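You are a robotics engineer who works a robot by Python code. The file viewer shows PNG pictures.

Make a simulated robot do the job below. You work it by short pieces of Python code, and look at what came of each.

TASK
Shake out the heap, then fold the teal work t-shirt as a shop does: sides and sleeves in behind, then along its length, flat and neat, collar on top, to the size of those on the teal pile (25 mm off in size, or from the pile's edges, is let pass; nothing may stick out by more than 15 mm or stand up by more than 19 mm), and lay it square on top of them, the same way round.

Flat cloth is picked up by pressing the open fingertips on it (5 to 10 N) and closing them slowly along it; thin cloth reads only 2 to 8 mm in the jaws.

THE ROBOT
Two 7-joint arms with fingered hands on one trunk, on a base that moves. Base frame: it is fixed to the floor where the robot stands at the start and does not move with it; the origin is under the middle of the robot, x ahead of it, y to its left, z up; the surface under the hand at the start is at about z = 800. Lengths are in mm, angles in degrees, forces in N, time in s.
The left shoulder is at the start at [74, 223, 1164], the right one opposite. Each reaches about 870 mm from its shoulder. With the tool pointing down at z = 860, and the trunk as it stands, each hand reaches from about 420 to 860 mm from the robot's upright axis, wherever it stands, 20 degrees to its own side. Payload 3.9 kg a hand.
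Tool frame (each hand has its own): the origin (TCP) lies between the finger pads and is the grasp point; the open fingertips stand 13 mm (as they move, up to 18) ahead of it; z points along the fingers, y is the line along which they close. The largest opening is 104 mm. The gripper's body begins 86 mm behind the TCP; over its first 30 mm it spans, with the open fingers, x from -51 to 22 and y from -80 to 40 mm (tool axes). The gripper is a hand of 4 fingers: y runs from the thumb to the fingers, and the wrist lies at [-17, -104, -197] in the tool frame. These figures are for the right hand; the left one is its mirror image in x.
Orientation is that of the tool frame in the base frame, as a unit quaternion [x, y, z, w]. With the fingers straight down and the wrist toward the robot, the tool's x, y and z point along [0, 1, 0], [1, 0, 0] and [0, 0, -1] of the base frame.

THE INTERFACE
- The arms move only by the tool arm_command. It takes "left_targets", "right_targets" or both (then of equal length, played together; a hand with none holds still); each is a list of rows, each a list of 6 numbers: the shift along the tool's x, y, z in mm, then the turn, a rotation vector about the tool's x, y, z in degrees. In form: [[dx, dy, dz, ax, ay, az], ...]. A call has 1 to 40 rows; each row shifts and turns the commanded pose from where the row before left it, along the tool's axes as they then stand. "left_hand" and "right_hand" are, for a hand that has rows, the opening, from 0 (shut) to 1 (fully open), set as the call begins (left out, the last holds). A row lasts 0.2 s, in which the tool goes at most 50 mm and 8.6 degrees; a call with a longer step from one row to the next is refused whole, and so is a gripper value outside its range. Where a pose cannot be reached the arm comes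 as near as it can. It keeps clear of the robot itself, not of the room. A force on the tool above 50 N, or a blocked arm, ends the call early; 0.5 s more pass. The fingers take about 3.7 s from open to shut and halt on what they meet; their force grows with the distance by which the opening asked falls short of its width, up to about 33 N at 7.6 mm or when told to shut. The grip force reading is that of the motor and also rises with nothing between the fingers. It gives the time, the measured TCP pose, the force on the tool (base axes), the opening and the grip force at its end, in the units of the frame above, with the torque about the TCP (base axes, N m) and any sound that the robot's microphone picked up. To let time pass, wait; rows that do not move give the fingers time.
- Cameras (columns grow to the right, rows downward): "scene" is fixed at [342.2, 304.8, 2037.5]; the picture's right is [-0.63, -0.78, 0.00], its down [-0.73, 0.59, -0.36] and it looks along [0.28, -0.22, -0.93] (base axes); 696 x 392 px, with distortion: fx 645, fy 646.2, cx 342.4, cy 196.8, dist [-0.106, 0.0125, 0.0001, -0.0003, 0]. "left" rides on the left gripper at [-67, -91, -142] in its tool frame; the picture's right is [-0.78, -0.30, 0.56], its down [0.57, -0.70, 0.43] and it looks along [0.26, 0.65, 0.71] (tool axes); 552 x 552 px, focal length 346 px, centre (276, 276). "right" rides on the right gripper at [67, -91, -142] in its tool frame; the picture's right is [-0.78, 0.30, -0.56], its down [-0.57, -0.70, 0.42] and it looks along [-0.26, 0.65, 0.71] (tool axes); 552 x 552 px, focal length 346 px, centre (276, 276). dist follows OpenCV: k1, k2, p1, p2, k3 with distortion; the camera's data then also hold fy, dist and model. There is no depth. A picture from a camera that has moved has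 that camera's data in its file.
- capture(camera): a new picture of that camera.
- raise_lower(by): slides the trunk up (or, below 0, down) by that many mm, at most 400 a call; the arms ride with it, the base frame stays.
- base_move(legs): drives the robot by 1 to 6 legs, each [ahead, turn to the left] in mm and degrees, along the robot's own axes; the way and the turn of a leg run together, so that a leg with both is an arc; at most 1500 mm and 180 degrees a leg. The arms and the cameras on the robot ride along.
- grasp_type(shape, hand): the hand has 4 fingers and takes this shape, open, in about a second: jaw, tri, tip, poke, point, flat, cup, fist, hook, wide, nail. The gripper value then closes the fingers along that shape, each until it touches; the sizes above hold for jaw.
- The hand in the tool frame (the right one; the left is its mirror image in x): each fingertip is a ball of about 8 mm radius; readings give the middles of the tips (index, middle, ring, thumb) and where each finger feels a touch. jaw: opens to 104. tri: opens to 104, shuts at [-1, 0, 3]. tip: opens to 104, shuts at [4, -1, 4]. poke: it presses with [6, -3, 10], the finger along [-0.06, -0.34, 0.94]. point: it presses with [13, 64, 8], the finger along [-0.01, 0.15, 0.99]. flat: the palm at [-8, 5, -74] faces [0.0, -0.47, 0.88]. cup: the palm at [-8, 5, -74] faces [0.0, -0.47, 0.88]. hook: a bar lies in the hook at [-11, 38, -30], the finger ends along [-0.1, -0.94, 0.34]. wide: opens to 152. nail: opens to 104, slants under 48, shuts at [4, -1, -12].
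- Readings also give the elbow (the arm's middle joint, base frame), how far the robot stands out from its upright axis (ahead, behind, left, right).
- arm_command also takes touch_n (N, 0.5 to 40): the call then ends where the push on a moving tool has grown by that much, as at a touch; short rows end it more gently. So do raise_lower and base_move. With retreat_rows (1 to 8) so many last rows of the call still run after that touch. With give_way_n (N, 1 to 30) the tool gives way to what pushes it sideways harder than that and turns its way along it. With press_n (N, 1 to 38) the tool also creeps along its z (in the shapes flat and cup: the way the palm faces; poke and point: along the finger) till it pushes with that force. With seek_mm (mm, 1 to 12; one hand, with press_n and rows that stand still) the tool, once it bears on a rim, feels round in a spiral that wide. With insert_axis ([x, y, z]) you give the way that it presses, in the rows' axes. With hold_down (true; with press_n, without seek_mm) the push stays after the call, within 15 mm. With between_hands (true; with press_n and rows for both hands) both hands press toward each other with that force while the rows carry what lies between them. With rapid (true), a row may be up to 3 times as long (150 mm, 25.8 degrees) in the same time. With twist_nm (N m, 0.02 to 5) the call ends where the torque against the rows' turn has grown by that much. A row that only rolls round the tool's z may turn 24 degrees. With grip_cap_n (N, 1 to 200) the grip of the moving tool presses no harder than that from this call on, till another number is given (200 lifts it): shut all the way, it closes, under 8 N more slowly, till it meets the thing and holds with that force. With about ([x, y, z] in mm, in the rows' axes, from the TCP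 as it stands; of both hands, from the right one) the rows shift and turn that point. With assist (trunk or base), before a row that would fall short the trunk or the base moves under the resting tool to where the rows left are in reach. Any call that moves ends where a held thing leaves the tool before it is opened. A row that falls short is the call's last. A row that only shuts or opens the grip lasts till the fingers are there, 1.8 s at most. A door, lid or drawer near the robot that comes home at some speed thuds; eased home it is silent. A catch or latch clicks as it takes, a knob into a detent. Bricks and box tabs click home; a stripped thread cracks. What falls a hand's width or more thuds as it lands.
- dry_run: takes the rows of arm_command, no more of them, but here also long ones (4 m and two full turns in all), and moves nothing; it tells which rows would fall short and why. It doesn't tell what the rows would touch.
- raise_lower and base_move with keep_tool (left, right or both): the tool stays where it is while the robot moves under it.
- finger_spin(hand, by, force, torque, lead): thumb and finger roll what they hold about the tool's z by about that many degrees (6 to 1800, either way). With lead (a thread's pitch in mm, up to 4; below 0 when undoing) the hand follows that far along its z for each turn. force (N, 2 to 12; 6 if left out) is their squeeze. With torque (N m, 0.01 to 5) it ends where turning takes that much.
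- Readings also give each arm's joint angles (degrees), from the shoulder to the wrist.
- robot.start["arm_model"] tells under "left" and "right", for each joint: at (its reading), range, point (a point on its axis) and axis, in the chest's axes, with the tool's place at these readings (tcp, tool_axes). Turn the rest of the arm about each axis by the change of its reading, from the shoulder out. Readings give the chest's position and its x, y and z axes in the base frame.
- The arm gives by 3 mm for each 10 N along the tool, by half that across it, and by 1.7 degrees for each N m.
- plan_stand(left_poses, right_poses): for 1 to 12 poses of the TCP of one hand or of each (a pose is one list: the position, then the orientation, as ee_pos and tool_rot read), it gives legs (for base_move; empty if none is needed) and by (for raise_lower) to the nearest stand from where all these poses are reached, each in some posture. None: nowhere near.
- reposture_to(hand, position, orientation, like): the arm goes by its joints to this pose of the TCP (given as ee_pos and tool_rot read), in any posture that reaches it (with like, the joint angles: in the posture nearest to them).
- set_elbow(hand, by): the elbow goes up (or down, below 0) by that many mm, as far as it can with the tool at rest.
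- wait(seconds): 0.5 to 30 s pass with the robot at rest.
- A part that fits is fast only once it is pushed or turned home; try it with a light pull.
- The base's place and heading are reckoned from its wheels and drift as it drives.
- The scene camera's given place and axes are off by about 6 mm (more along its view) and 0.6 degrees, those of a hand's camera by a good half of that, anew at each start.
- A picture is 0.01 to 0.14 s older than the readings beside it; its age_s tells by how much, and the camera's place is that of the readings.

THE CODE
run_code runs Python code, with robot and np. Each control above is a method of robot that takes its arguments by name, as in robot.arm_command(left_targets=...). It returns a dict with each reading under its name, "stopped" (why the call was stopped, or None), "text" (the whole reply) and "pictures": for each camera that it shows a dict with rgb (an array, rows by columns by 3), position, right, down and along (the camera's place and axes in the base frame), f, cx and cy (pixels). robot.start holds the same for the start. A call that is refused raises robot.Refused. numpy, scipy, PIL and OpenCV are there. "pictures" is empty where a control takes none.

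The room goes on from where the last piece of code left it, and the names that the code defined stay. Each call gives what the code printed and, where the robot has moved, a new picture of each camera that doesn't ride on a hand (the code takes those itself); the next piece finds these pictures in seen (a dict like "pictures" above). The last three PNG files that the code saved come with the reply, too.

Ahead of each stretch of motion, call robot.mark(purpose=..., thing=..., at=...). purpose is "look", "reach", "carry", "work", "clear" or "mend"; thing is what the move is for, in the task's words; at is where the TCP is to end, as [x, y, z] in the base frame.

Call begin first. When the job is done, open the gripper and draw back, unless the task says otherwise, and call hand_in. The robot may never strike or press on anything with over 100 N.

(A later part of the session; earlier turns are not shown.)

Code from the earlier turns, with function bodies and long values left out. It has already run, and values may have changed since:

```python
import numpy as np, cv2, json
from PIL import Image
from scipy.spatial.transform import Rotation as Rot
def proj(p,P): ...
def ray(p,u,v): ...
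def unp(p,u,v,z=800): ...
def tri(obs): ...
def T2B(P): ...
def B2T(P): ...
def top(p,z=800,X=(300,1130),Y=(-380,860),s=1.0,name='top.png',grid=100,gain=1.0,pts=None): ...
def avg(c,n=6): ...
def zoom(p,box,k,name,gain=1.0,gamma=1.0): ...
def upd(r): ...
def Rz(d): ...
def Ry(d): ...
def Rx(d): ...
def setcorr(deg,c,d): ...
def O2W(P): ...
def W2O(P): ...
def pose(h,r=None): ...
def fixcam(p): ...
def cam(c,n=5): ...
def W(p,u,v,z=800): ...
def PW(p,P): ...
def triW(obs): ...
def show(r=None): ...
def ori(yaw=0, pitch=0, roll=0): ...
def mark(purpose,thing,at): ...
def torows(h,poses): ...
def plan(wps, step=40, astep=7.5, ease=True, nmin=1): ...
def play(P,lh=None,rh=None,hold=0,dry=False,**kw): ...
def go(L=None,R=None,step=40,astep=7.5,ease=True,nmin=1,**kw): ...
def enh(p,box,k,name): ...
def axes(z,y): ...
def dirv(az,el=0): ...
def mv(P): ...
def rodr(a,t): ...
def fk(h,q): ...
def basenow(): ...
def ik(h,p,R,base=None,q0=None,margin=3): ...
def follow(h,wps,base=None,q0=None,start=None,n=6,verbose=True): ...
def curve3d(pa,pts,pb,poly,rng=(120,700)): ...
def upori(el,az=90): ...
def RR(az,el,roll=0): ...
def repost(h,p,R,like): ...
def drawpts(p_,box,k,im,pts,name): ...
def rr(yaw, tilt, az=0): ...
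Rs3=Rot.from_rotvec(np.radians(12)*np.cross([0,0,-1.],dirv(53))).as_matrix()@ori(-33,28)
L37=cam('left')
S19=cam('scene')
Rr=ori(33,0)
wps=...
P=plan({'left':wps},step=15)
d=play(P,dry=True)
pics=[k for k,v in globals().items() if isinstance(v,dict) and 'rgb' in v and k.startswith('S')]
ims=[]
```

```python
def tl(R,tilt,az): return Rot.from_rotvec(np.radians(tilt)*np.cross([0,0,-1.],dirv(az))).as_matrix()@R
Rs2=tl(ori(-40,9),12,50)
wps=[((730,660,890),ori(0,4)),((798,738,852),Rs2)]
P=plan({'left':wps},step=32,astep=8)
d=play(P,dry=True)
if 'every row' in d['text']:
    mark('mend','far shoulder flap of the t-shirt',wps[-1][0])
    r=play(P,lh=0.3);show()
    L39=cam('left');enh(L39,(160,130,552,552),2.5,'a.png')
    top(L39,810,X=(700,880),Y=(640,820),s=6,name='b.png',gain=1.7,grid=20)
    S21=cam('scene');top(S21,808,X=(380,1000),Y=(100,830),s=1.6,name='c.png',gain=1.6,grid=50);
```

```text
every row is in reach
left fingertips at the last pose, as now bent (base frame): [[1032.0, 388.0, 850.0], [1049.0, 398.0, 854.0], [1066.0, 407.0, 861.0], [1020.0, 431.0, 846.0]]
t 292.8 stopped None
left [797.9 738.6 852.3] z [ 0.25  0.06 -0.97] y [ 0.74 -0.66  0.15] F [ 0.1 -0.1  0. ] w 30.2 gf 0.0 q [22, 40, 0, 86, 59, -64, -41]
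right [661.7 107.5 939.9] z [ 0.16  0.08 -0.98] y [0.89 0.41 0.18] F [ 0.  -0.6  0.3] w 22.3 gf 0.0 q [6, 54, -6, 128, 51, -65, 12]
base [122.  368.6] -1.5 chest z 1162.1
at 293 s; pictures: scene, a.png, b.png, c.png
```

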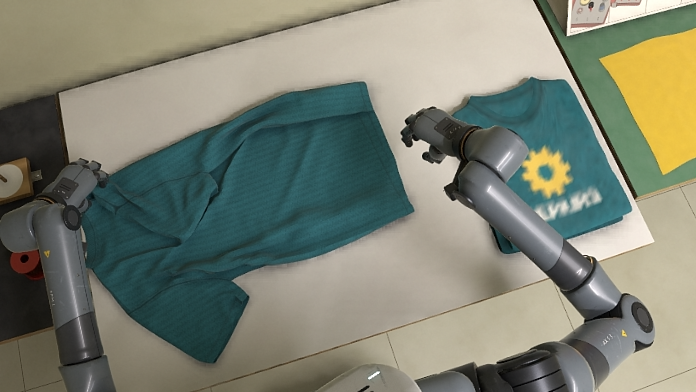

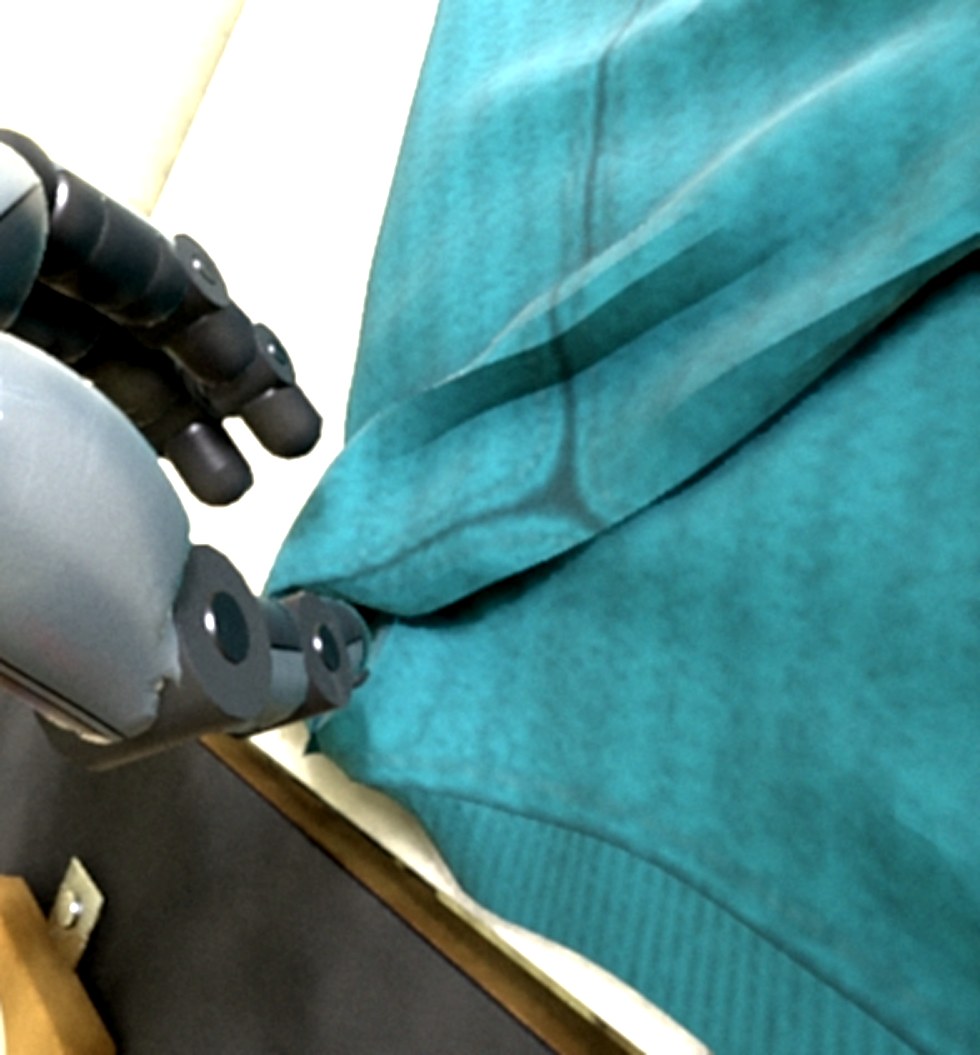

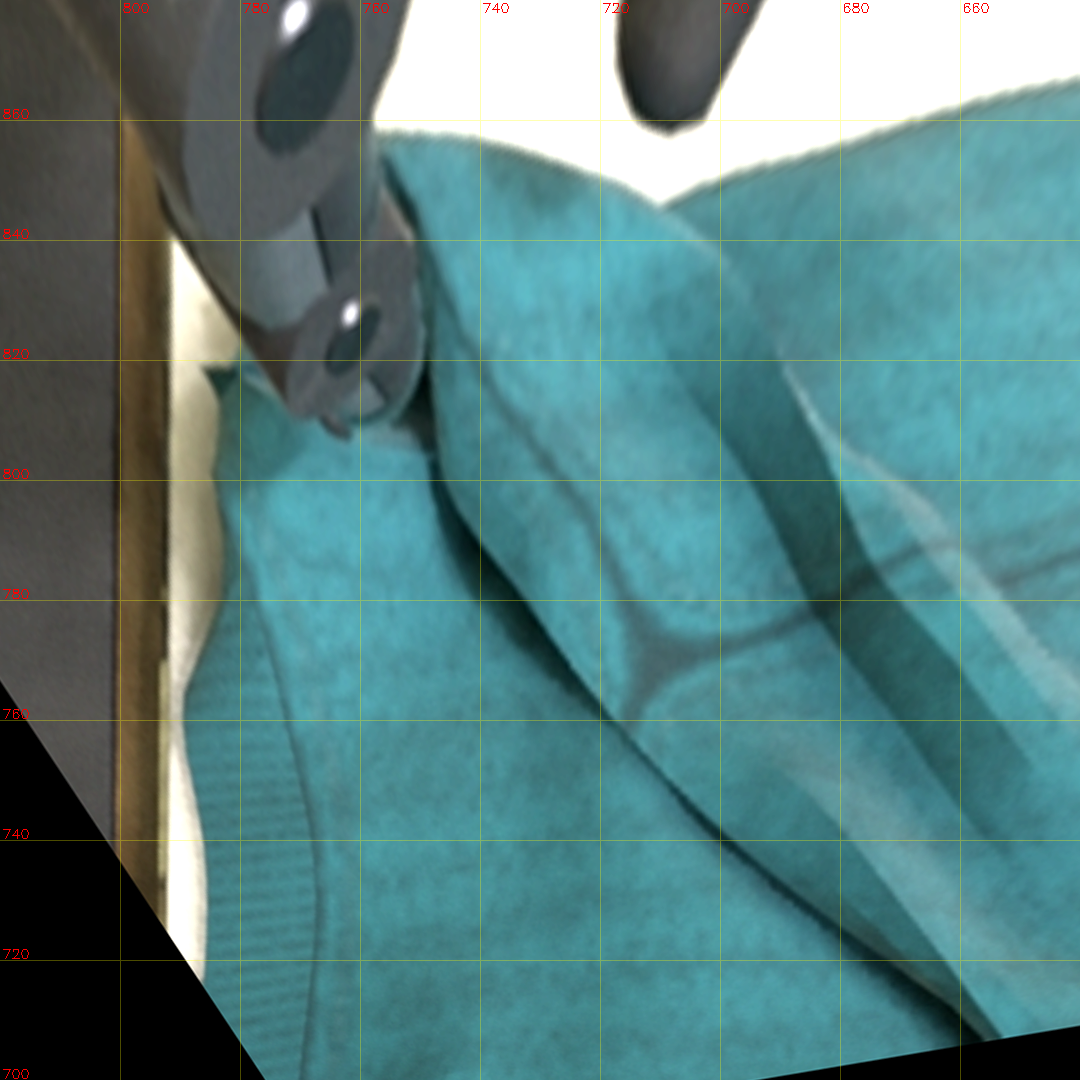

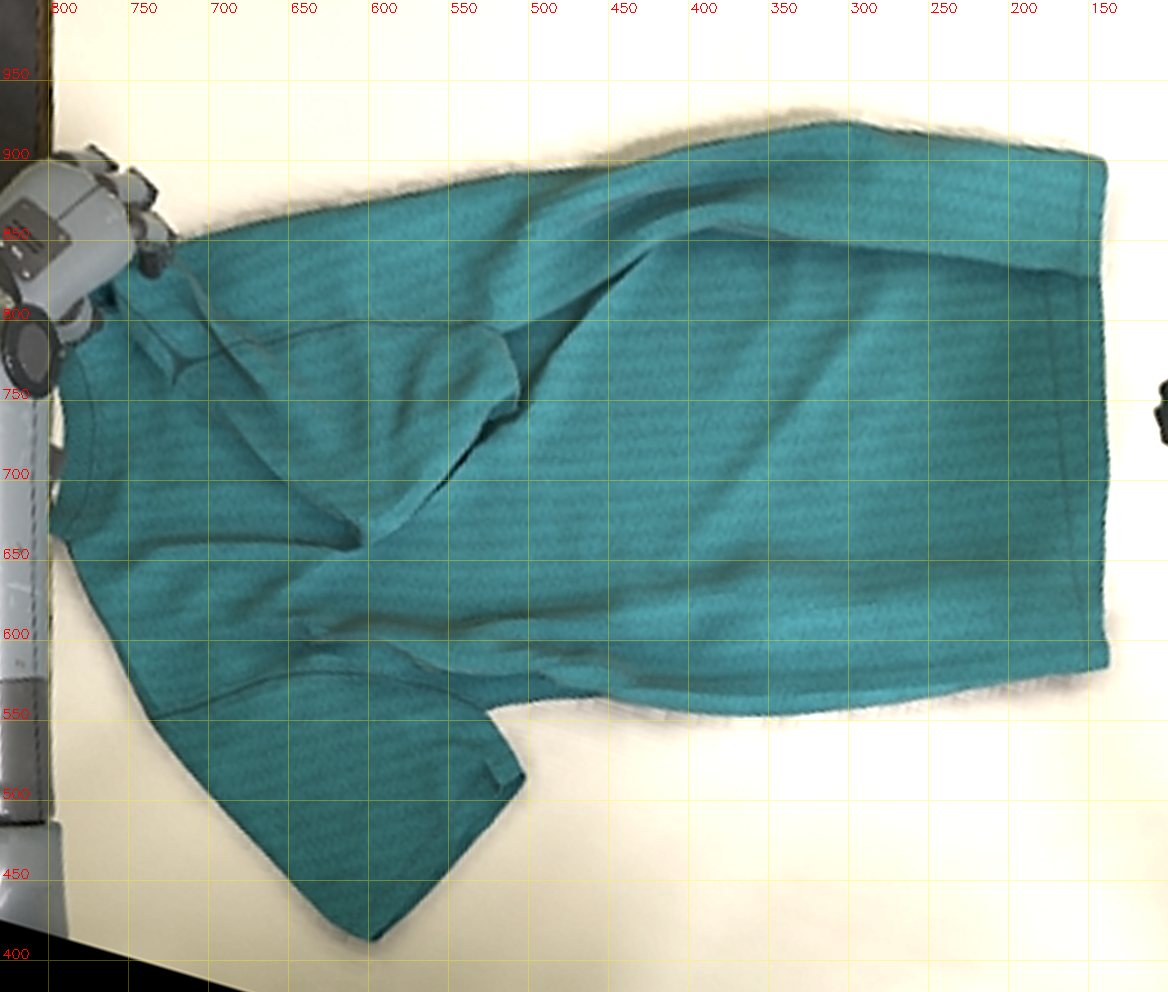

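```python
r=go(L=[((792,735,828),Rs2),((790,733,815),Rs2)],step=12,touch_n=2.0);show()
p,R=pose('left');dd=dirv(-40)
r=play({'left':[(p+dd*s+[0,0,-s*0.12],R) for s in (2,4.5,7,9.5,11,11)]},lh=0.0);show()
L40=cam('left');enh(L40,(200,200,480,480),4,'a.png')
if r['left_grip_force']>15:
    r=go(L=[((802,728,830),Rs2),((822,735,848),Rs2)],step=10);show()
    L41=cam('left');enh(L41,(160,130,552,552),2.5,'b.png')
```

```text
t 294.7 stopped None
left [789.8 732.9 814.8] z [ 0.25  0.06 -0.97] y [ 0.73 -0.66  0.15] F [-0.2  0.   0.7] w 30.2 gf 0.0 q [19, 38, -1, 85, 58, -60, -43]
right [661.7 107.6 940. ] z [ 0.16  0.08 -0.98] y [0.89 0.41 0.18] F [-0.1 -0.   0.3] w 22.3 gf 0.0 q [6, 54, -6, 128, 51, -65, 12]
base [122.1 368.6] -1.5 chest z 1162.1
t 296.5 stopped None
left [798.3 725.8 814. ] z [ 0.25  0.06 -0.97] y [ 0.73 -0.66  0.15] F [ 0.1 -0.4  1.8] w 0.0 gf 33.1 q [20, 37, -2, 83, 57, -60, -43]
right [661.5 107.4 940.1] z [ 0.16  0.08 -0.98] y [0.89 0.41 0.18] F [ 0.1 -0.4  0.5] w 22.3 gf 0.1 q [6, 54, -6, 128, 51, -65, 12]
base [122.1 368.6] -1.5 chest z 1162.1
t 299.0 stopped None
left [821.7 735.  847.8] z [ 0.25  0.06 -0.97] y [ 0.73 -0.66  0.15] F [-0.1 -0.3  0. ] w 0.0 gf 32.9 q [27, 39, -2, 79, 59, -62, -43]
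right [661.6 107.6 940. ] z [ 0.16  0.08 -0.98] y [0.89 0.41 0.18] F [ 0.1 -0.4  0.5] w 22.3 gf 0.0 q [6, 54, -6, 128, 51, -65, 12]
base [122.1 368.6] -1.5 chest z 1162.1
at 299 s; pictures: scene, a.png, b.png
```

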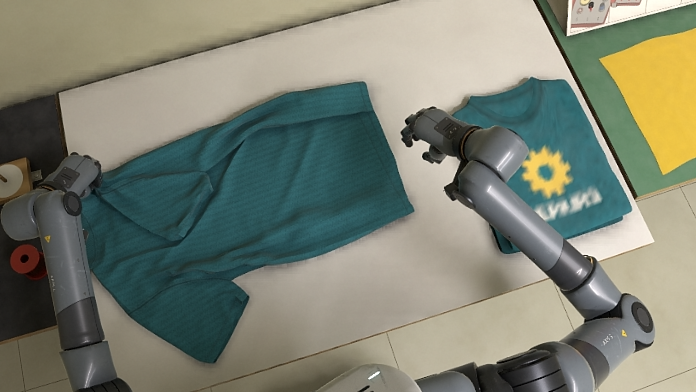

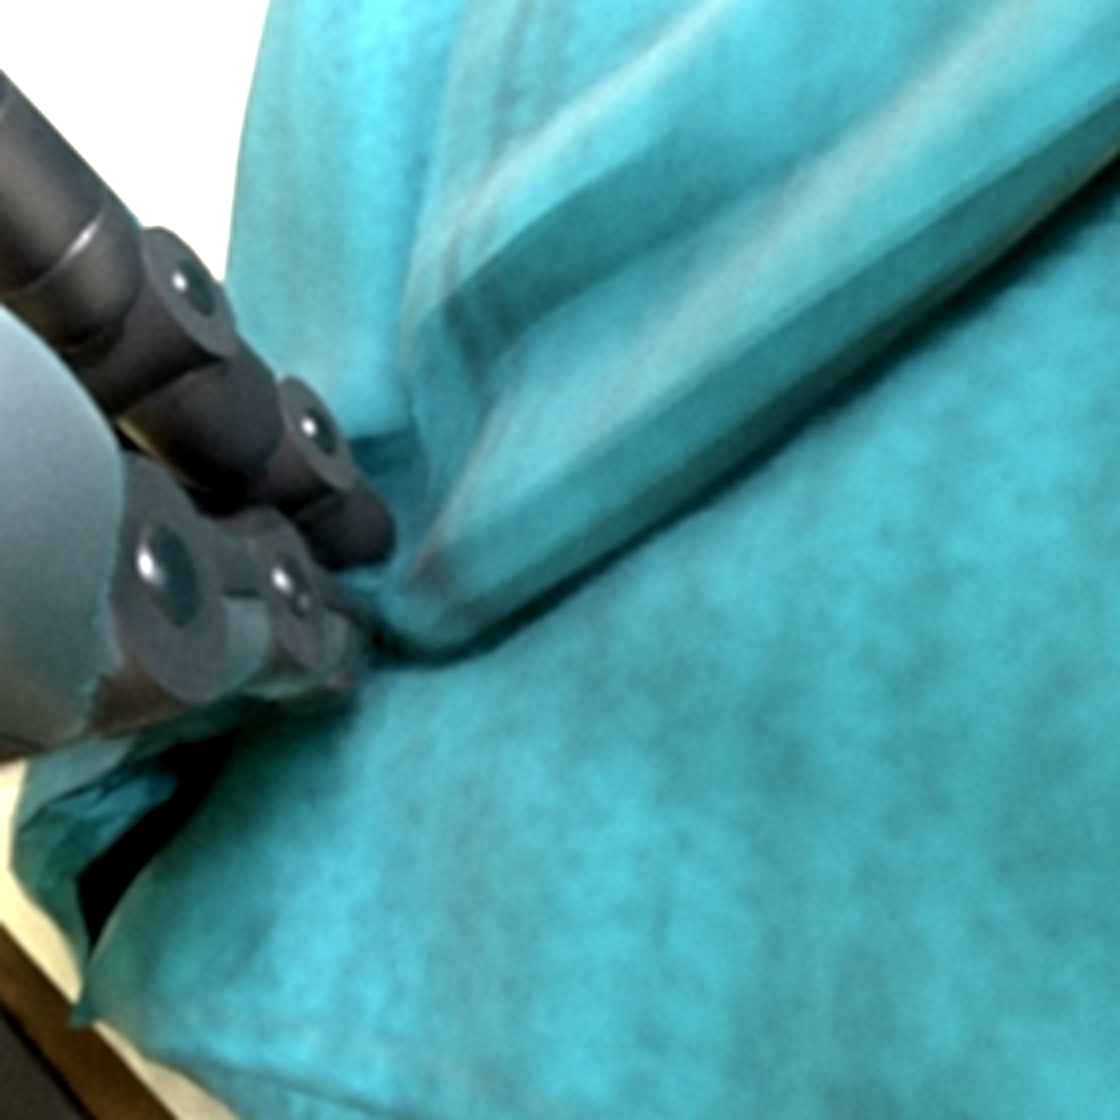

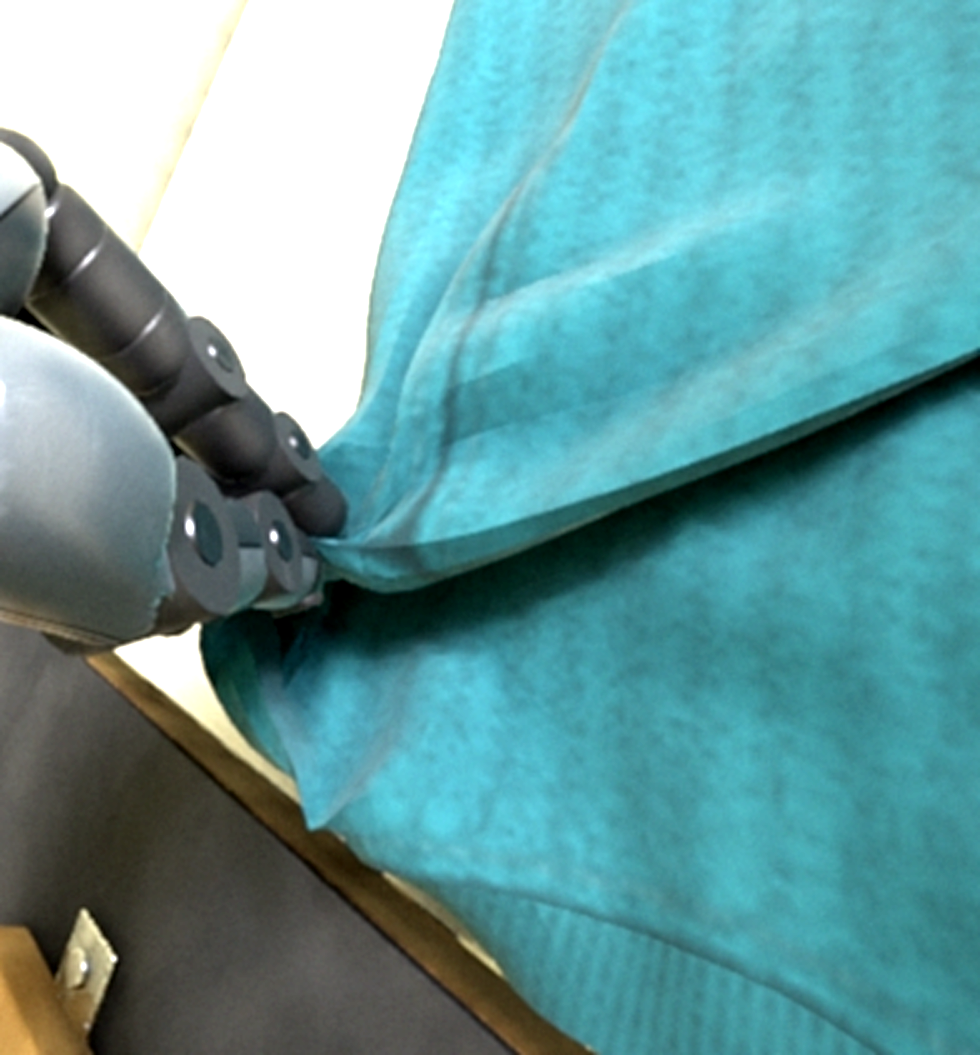

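```python
Rs3=tl(ori(-34,28),12,53)
mark('mend','far shoulder flap of the t-shirt',(866,742,834))
r=go(L=[((848,740,852),None),((868,742,836),Rs3)],step=9,astep=4);show()
L42=cam('left');enh(L42,(160,130,552,552),2.5,'a.png')
S22=cam('scene');top(S22,808,X=(380,1000),Y=(100,830),s=1.6,name='c.png',gain=1.6,grid=50);
```

```text
t 301.4 stopped None
left [868.6 741.7 835.9] z [ 0.5  -0.12 -0.86] y [ 0.67 -0.57  0.47] F [-0.3 -0.   0.3] w 0.0 gf 33.5 q [29, 33, 6, 66, 74, -49, -64]
right [661.6 107.7 940.1] z [ 0.16  0.08 -0.98] y [0.89 0.41 0.18] F [ 0.2 -0.7  0.6] w 22.3 gf 0.0 q [6, 54, -6, 128, 51, -65, 12]
base [122.1 368.6] -1.5 chest z 1162.1
at 302 s; pictures: scene, a.png, c.png
```

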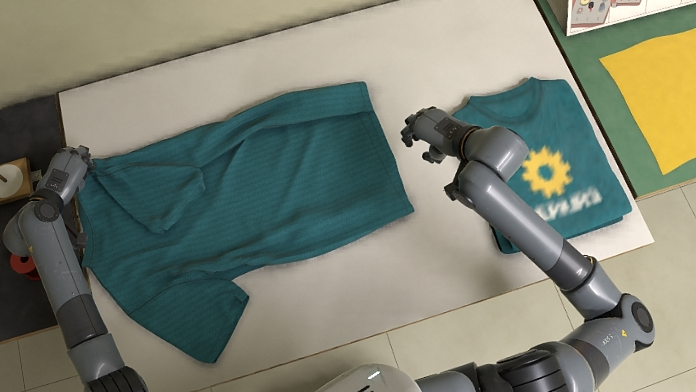

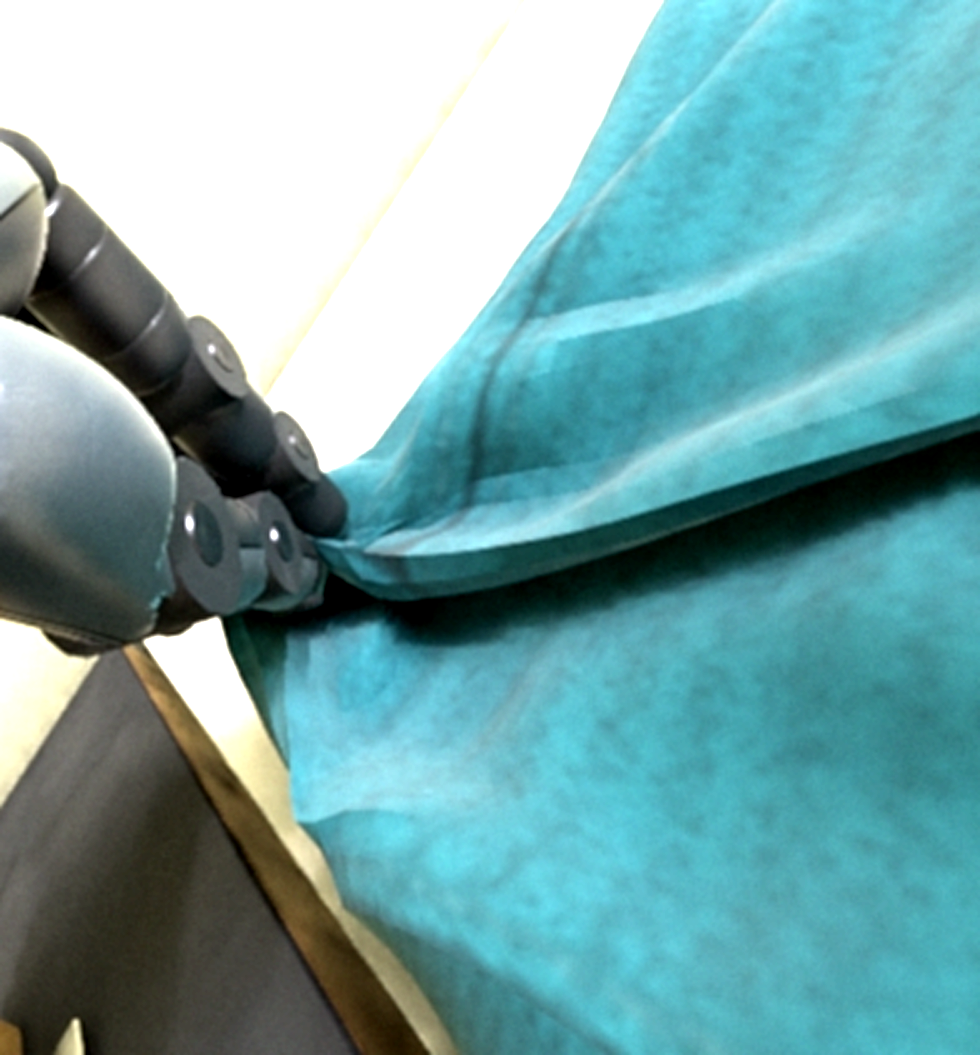

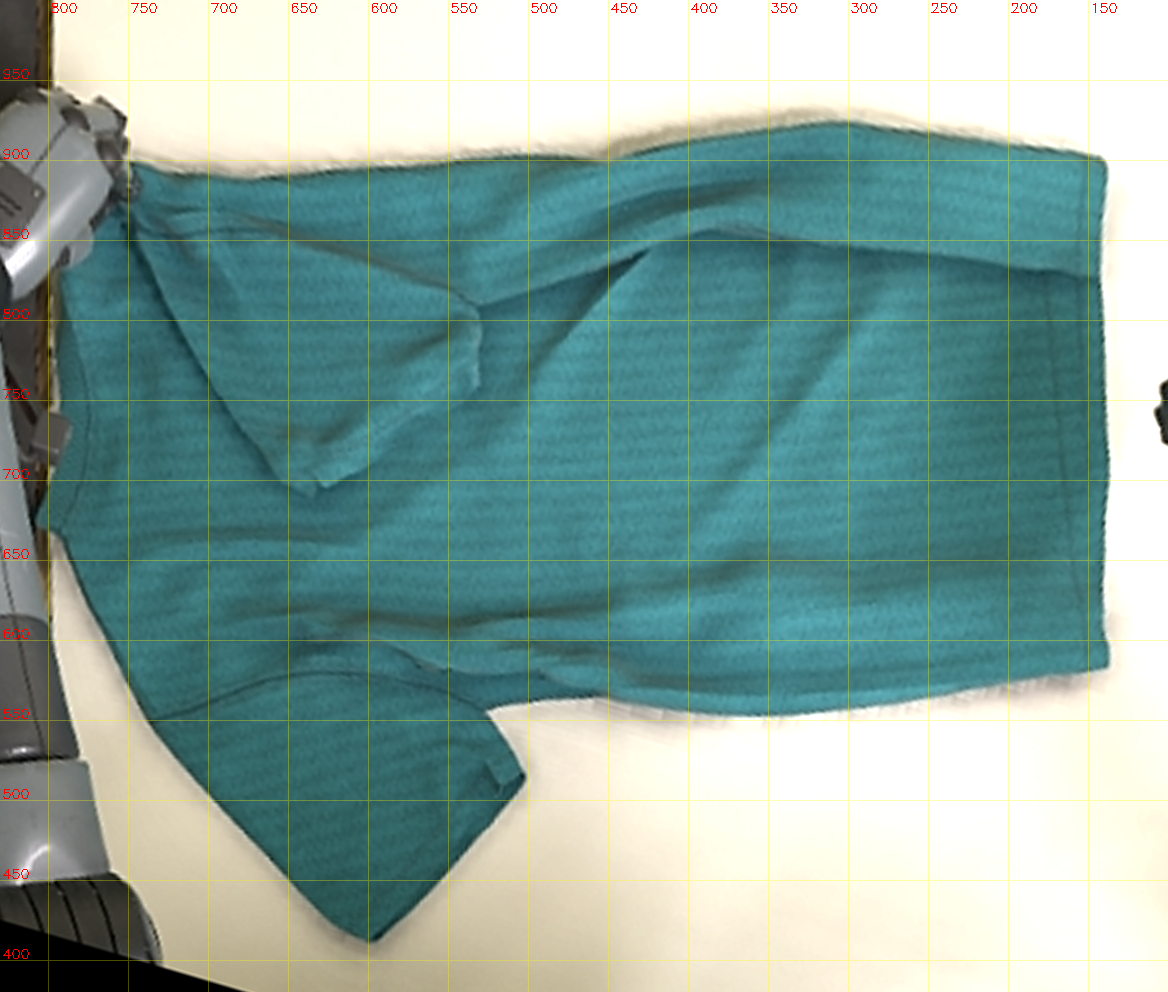

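```python
r=go(L=[((861,742,825),Rs3)],step=6)
mark('clear','far shoulder flap of the t-shirt',(690,610,915))
r=upd(robot.arm_command(left_targets=[[0]*6]*1,left_hand=0.25))
r=go(L=[((852,742,850),Rs3),((790,690,900),ori(0,12)),((690,600,915),ori(42,5))],step=32,astep=8);show()
L43=cam('left');enh(L43,(0,0,552,552),2,'a.png')
R43=cam('right');enh(R43,(0,0,552,552),2,'b.png')
S23=cam('scene');top(S23,808,X=(380,1000),Y=(100,830),s=1.6,name='c.png',gain=1.6,grid=50);
```

```text
t 307.0 stopped None
left [689.2 599.4 915.3] z [ 0.07  0.06 -1.  ] y [0.74 0.66 0.09] F [-0.1 -0.4 -0.1] w 27.1 gf 0.2 q [18, 11, -17, 112, -22, -105, 55]
right [661.6 107.4 939.9] z [ 0.16  0.08 -0.98] y [0.89 0.41 0.18] F [ 0.2 -0.5  0.4] w 22.3 gf 0.1 q [6, 54, -6, 128, 51, -65, 12]
base [122.1 368.6] -1.5 chest z 1162.6
at 307 s; pictures: scene, a.png, b.png, c.png
```

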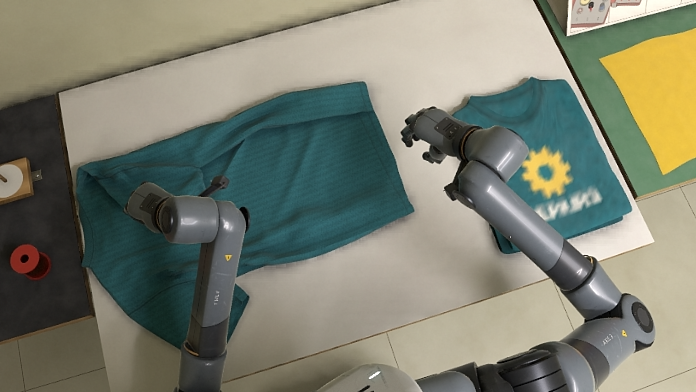

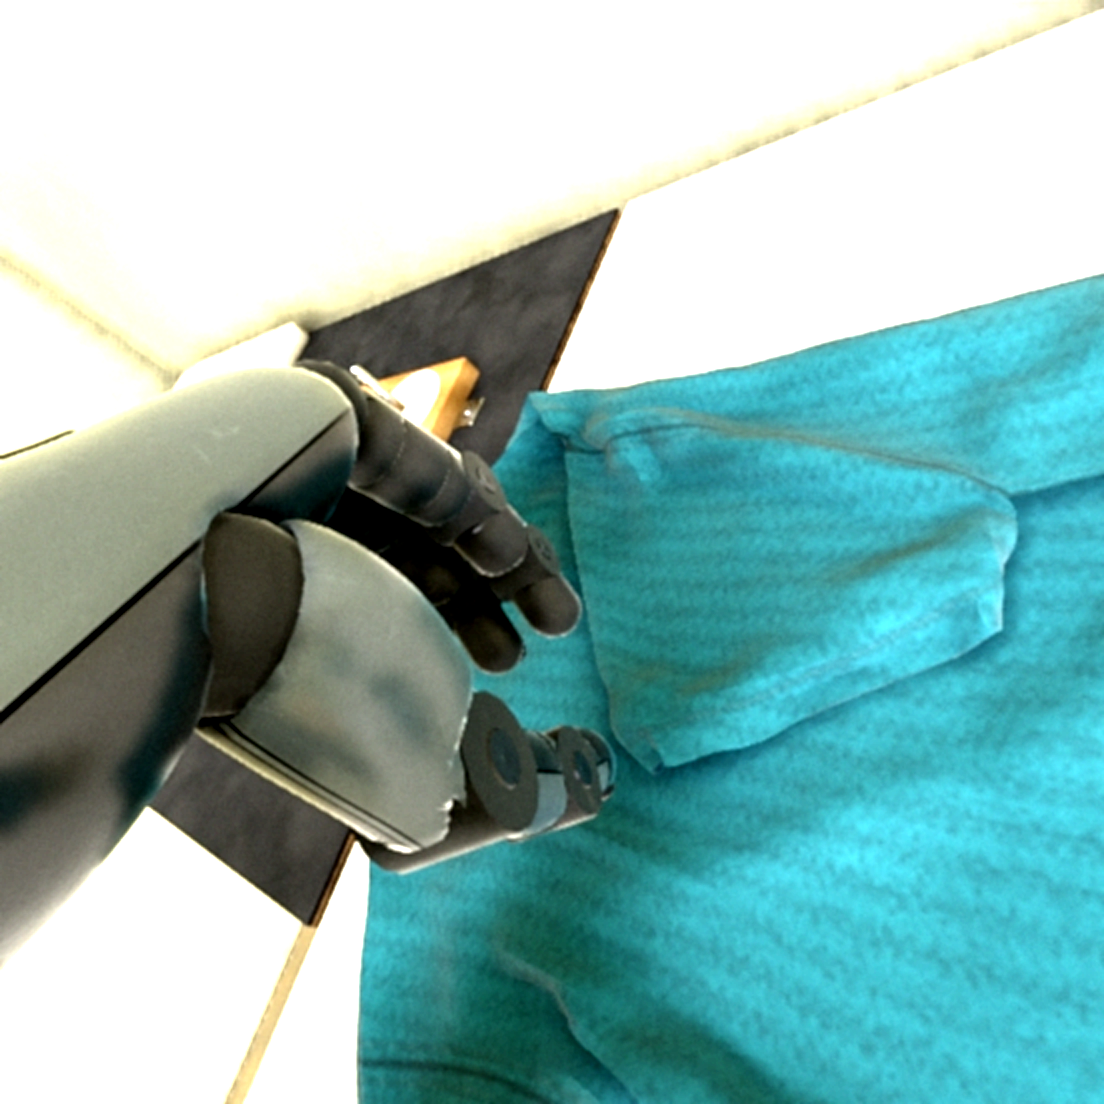

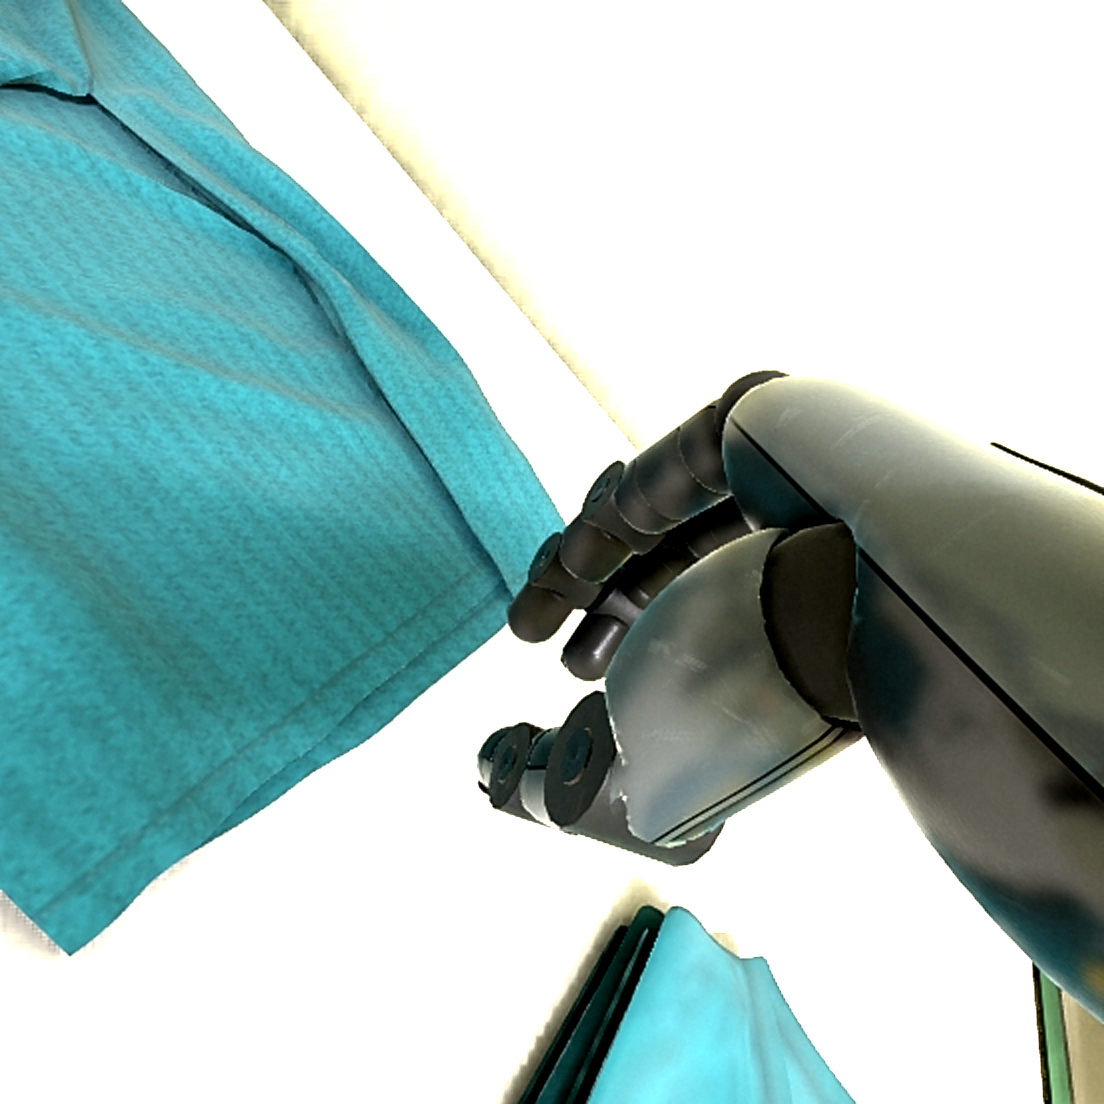

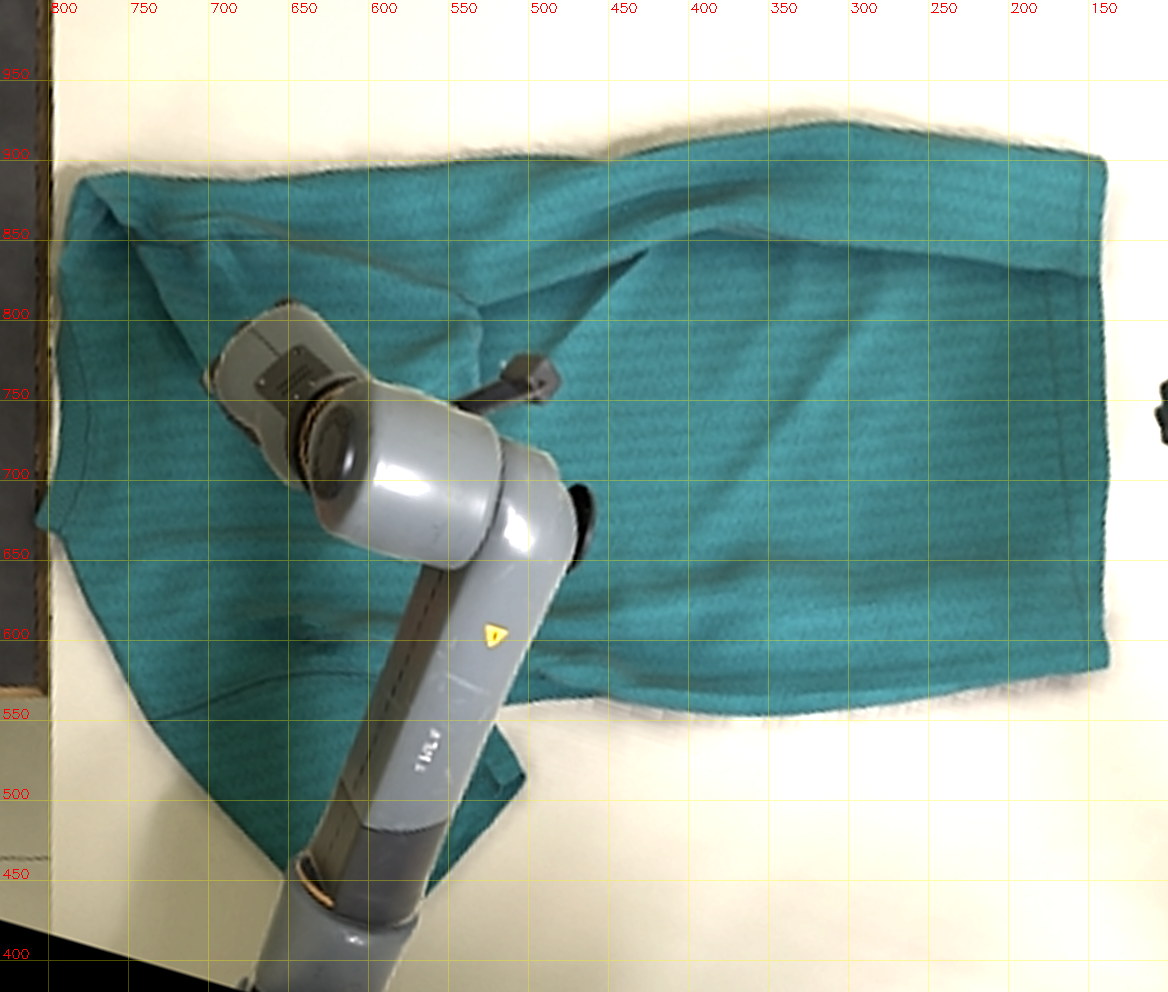

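```python
def tealmask(im):
    f=im.astype(float);return ((f[...,1]-f[...,0])>0.22*f[...,1])&((f[...,2]-f[...,0])>0.2*f[...,2])&(f[...,1]>20)
def faredge(p,Ys,X=(800,1000),z=800):
    out=[]
    im=top(p,z,X=X,Y=(100,830),s=2,name=None,grid=0);m=tealmask(im)
    for y in Ys:
        c=int((830-y)*2);col=m[:,c-2:c+3].mean(1)>.5;i=np.argmax(col)
        out.append(X[1]-i/2 if col.any() and i>0 else np.nan)
    return np.array(out)
def campos(p): return B2T(p['position'])
Ys=np.arange(150,790,40)
es=faredge(S23,Ys);er=faredge(R43,Ys);el=faredge(L43,Ys)
def kk(p,x):
    c=campos(p);t=np.arctan2(x-c[0],c[2]-800);return np.tan(t)+1/np.cos(t)-1
for y,a,b,c in zip(Ys,es,er,el):
    s=f'{y} scene {a} right {b} left {c}'
    for p,e in ((R43,b),(L43,c)):
        if e==e:
            r_=(e-a)/(kk(p,e)-kk(S23,a));s+=f' | r {r_:.0f} Xe {a-r_*kk(S23,a):.0f}'
    print(s)
print(campos(R43),campos(L43),campos(S23))
print('right cam far table edge',W(R43,320/2,72/2),W(R43,600/2,400/2),'hemcorner',W(R43,70/2,953/2,803))
```

```text
150 scene 906.5 right 868.5 left nan | r -32 Xe 929
190 scene 912.0 right 932.5 left nan | r 13 Xe 903
230 scene 916.5 right 941.0 left nan | r 15 Xe 906
270 scene 923.0 right 946.5 left nan | r 14 Xe 913
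310 scene 927.0 right 958.0 left nan | r 17 Xe 914
350 scene 923.0 right 959.5 left nan | r 20 Xe 908
390 scene 917.5 right 955.5 left nan | r 21 Xe 902
430 scene 909.0 right 950.0 left nan | r 23 Xe 892
470 scene 903.5 right 942.0 left nan | r 23 Xe 887
510 scene 906.0 right 926.5 left 916.5 | r 13 Xe 897 | r 13 Xe 896
550 scene 902.0 right 917.5 left 913.0 | r 10 Xe 895 | r 14 Xe 892
590 scene 898.5 right 913.5 left 910.5 | r 10 Xe 891 | r 16 Xe 887
630 scene 896.0 right 910.0 left 906.0 | r 9 Xe 889 | r 14 Xe 886
670 scene 891.5 right nan left 905.0 | r 19 Xe 878
710 scene 891.5 right nan left 905.0 | r 19 Xe 878
750 scene 895.0 right nan left 906.5 | r 16 Xe 884
[ 529.73135867  120.26083176 1064.7       ] [ 656.82612397  480.68336245 1048.3       ] [ 207.29975074  408.6101606  2037.5       ]
right cam far table edge [1085.69759181  653.64357153  800.        ] [1097.92779141  248.03006912  800.        ] hemcorner [584.08071794 132.88316739 803.        ]
at 307 s; pictures: none, as the robot has not moved
```

```python
Rq=ori(0,9)
follow('right',[((770,240,915),ori(10,10)),((848,345,865),Rq),((852,345,820),Rq),((864,345,820),Rq),((830,345,825),ori(0,22))])
for Rr in (ori(46,0),tl(ori(46,0),-15,136),tl(ori(46,0),15,136)):
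    print(Rr[:,2].round(2));follow('left',[((590,583,890),Rr),((582,579,812),Rr)])
top(R43,812,X=(780,960),Y=(230,520),s=4,name='a.png',gain=1.6,grid=20);
```

```text
right [770. 240. 915.] err 0/0 [ 33  33 -34 105  20 -71  38] elb [368.  14. 970.] wr [ 638.  200. 1090.]
right [848. 345. 865.] err 0/0 [ 49  13 -44  70   8 -65  53] elb [432. 130. 993.] wr [ 714.  328. 1043.]
right [852. 345. 820.] err 0/0 [ 48  11 -46  63   6 -59  55] elb [427. 138. 986.] wr [718. 328. 998.]
right [864. 345. 820.] err 0/0 [ 50  10 -46  59   7 -57  55] elb [433. 146. 994.] wr [730. 328. 998.]
right [830. 345. 825.] err 0/0 [ 38  15 -49  74 -14 -55  67] elb [392. 109. 952.] wr [660. 328. 968.]
[ 0.  0. -1.]
left [590. 583. 890.] err 0/0 [   4    8  -23  126  -28 -112   58] elb [248. 616. 877.] wr [ 505.  519. 1087.]
left [582. 579. 812.] err 0/0 [ -5   9 -26 121 -29 -99  65] elb [199. 624. 874.] wr [ 497.  515. 1009.]
[ 0.19 -0.18 -0.97]
left [590. 583. 890.] err 0/0 [ -6   6 -20 134 -25 -98  63] elb [195. 612. 873.] wr [ 469.  554. 1076.]
left [582. 579. 812.] err 0/0 [-15   8 -23 127 -27 -83  69] elb [144. 619. 878.] wr [461. 550. 998.]
[-0.19  0.18 -0.97]
left [590. 583. 890.] err 0/0 [   9   -8  -17  113  -49 -112   39] elb [267. 536. 885.] wr [ 542.  484. 1084.]
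left [582. 579. 812.] err 0/0 [   0   -7  -20  109  -48 -102   48] elb [222. 543. 877.] wr [ 534.  480. 1006.]
at 307 s; pictures: a.png
```

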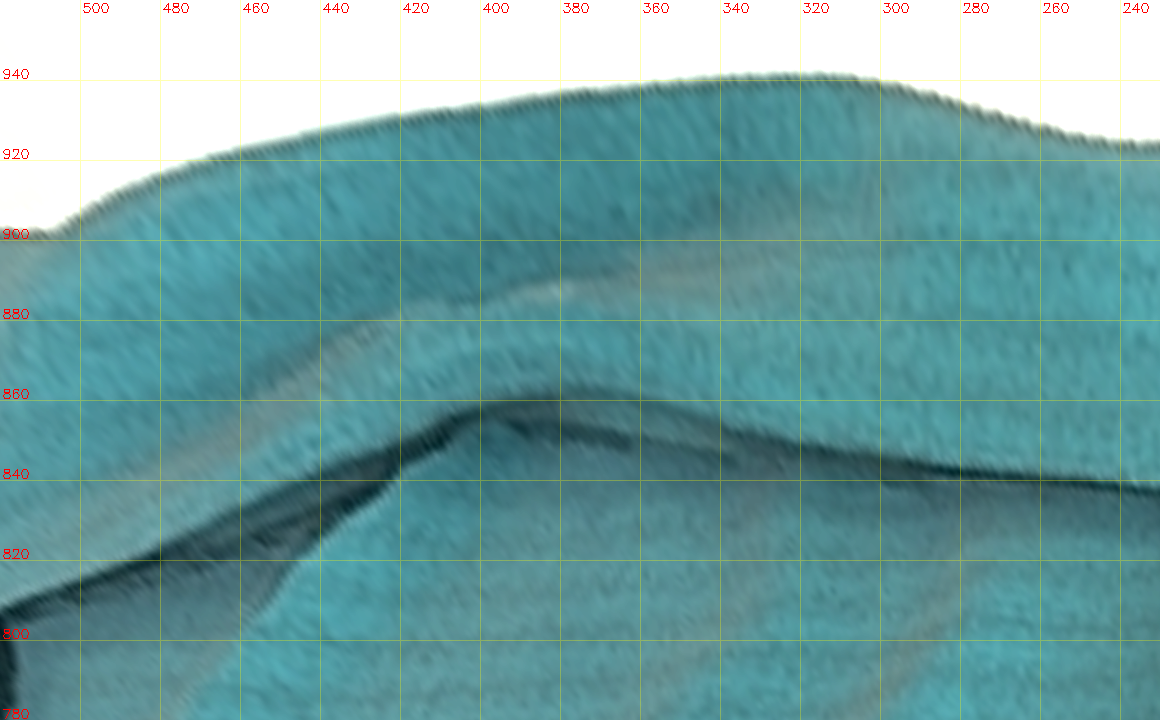

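```python
P=plan({'right':[((770,245,915),ori(10,10)),((850,366,868),Rq)],'left':[((640,595,910),ori(44,2)),((600,590,900),ori(46,0))]},step=36)
d=play(P,dry=True)
if 'every row' in d['text']:
    mark('reach','far side flap of the t-shirt',(850,366,868))
    r=play(P,rh=0.3);show()
    R44=cam('right');enh(R44,(0,100,452,552),2.4,'a.png')
    top(R44,815,X=(780,960),Y=(260,520),s=4,name='b.png',gain=1.6,grid=20)
    L44=cam('left');enh(L44,(0,0,552,552),2,'c.png')
```

```text
every row is in reach
left fingertips at the last pose, as now bent (base frame): [[815.0, 345.0, 896.0], [806.0, 363.0, 896.0], [798.0, 381.0, 900.0], [773.0, 334.0, 897.0]]
right fingertips at the last pose, as now bent (base frame): [[967.0, 46.0, 867.0], [960.0, 28.0, 867.0], [952.0, 10.0, 871.0], [928.0, 52.0, 862.0]]
t 309.6 stopped None
left [600.5 590.  900.4] z [-0.  0. -1.] y [ 0.7   0.72 -0.  ] F [ 0.1 -0.2  0. ] w 27.1 gf 0.1 q [7, 11, -22, 126, -24, -114, 59]
right [849.6 366.2 867.6] z [ 0.16 -0.01 -0.99] y [ 0.99 -0.    0.16] F [ 0.1 -0.4  0.4] w 29.0 gf 0.0 q [52, 11, -47, 68, 8, -66, 56]
base [122.  368.6] -1.5 chest z 1162.4
at 310 s; pictures: scene, a.png, b.png, c.png
```

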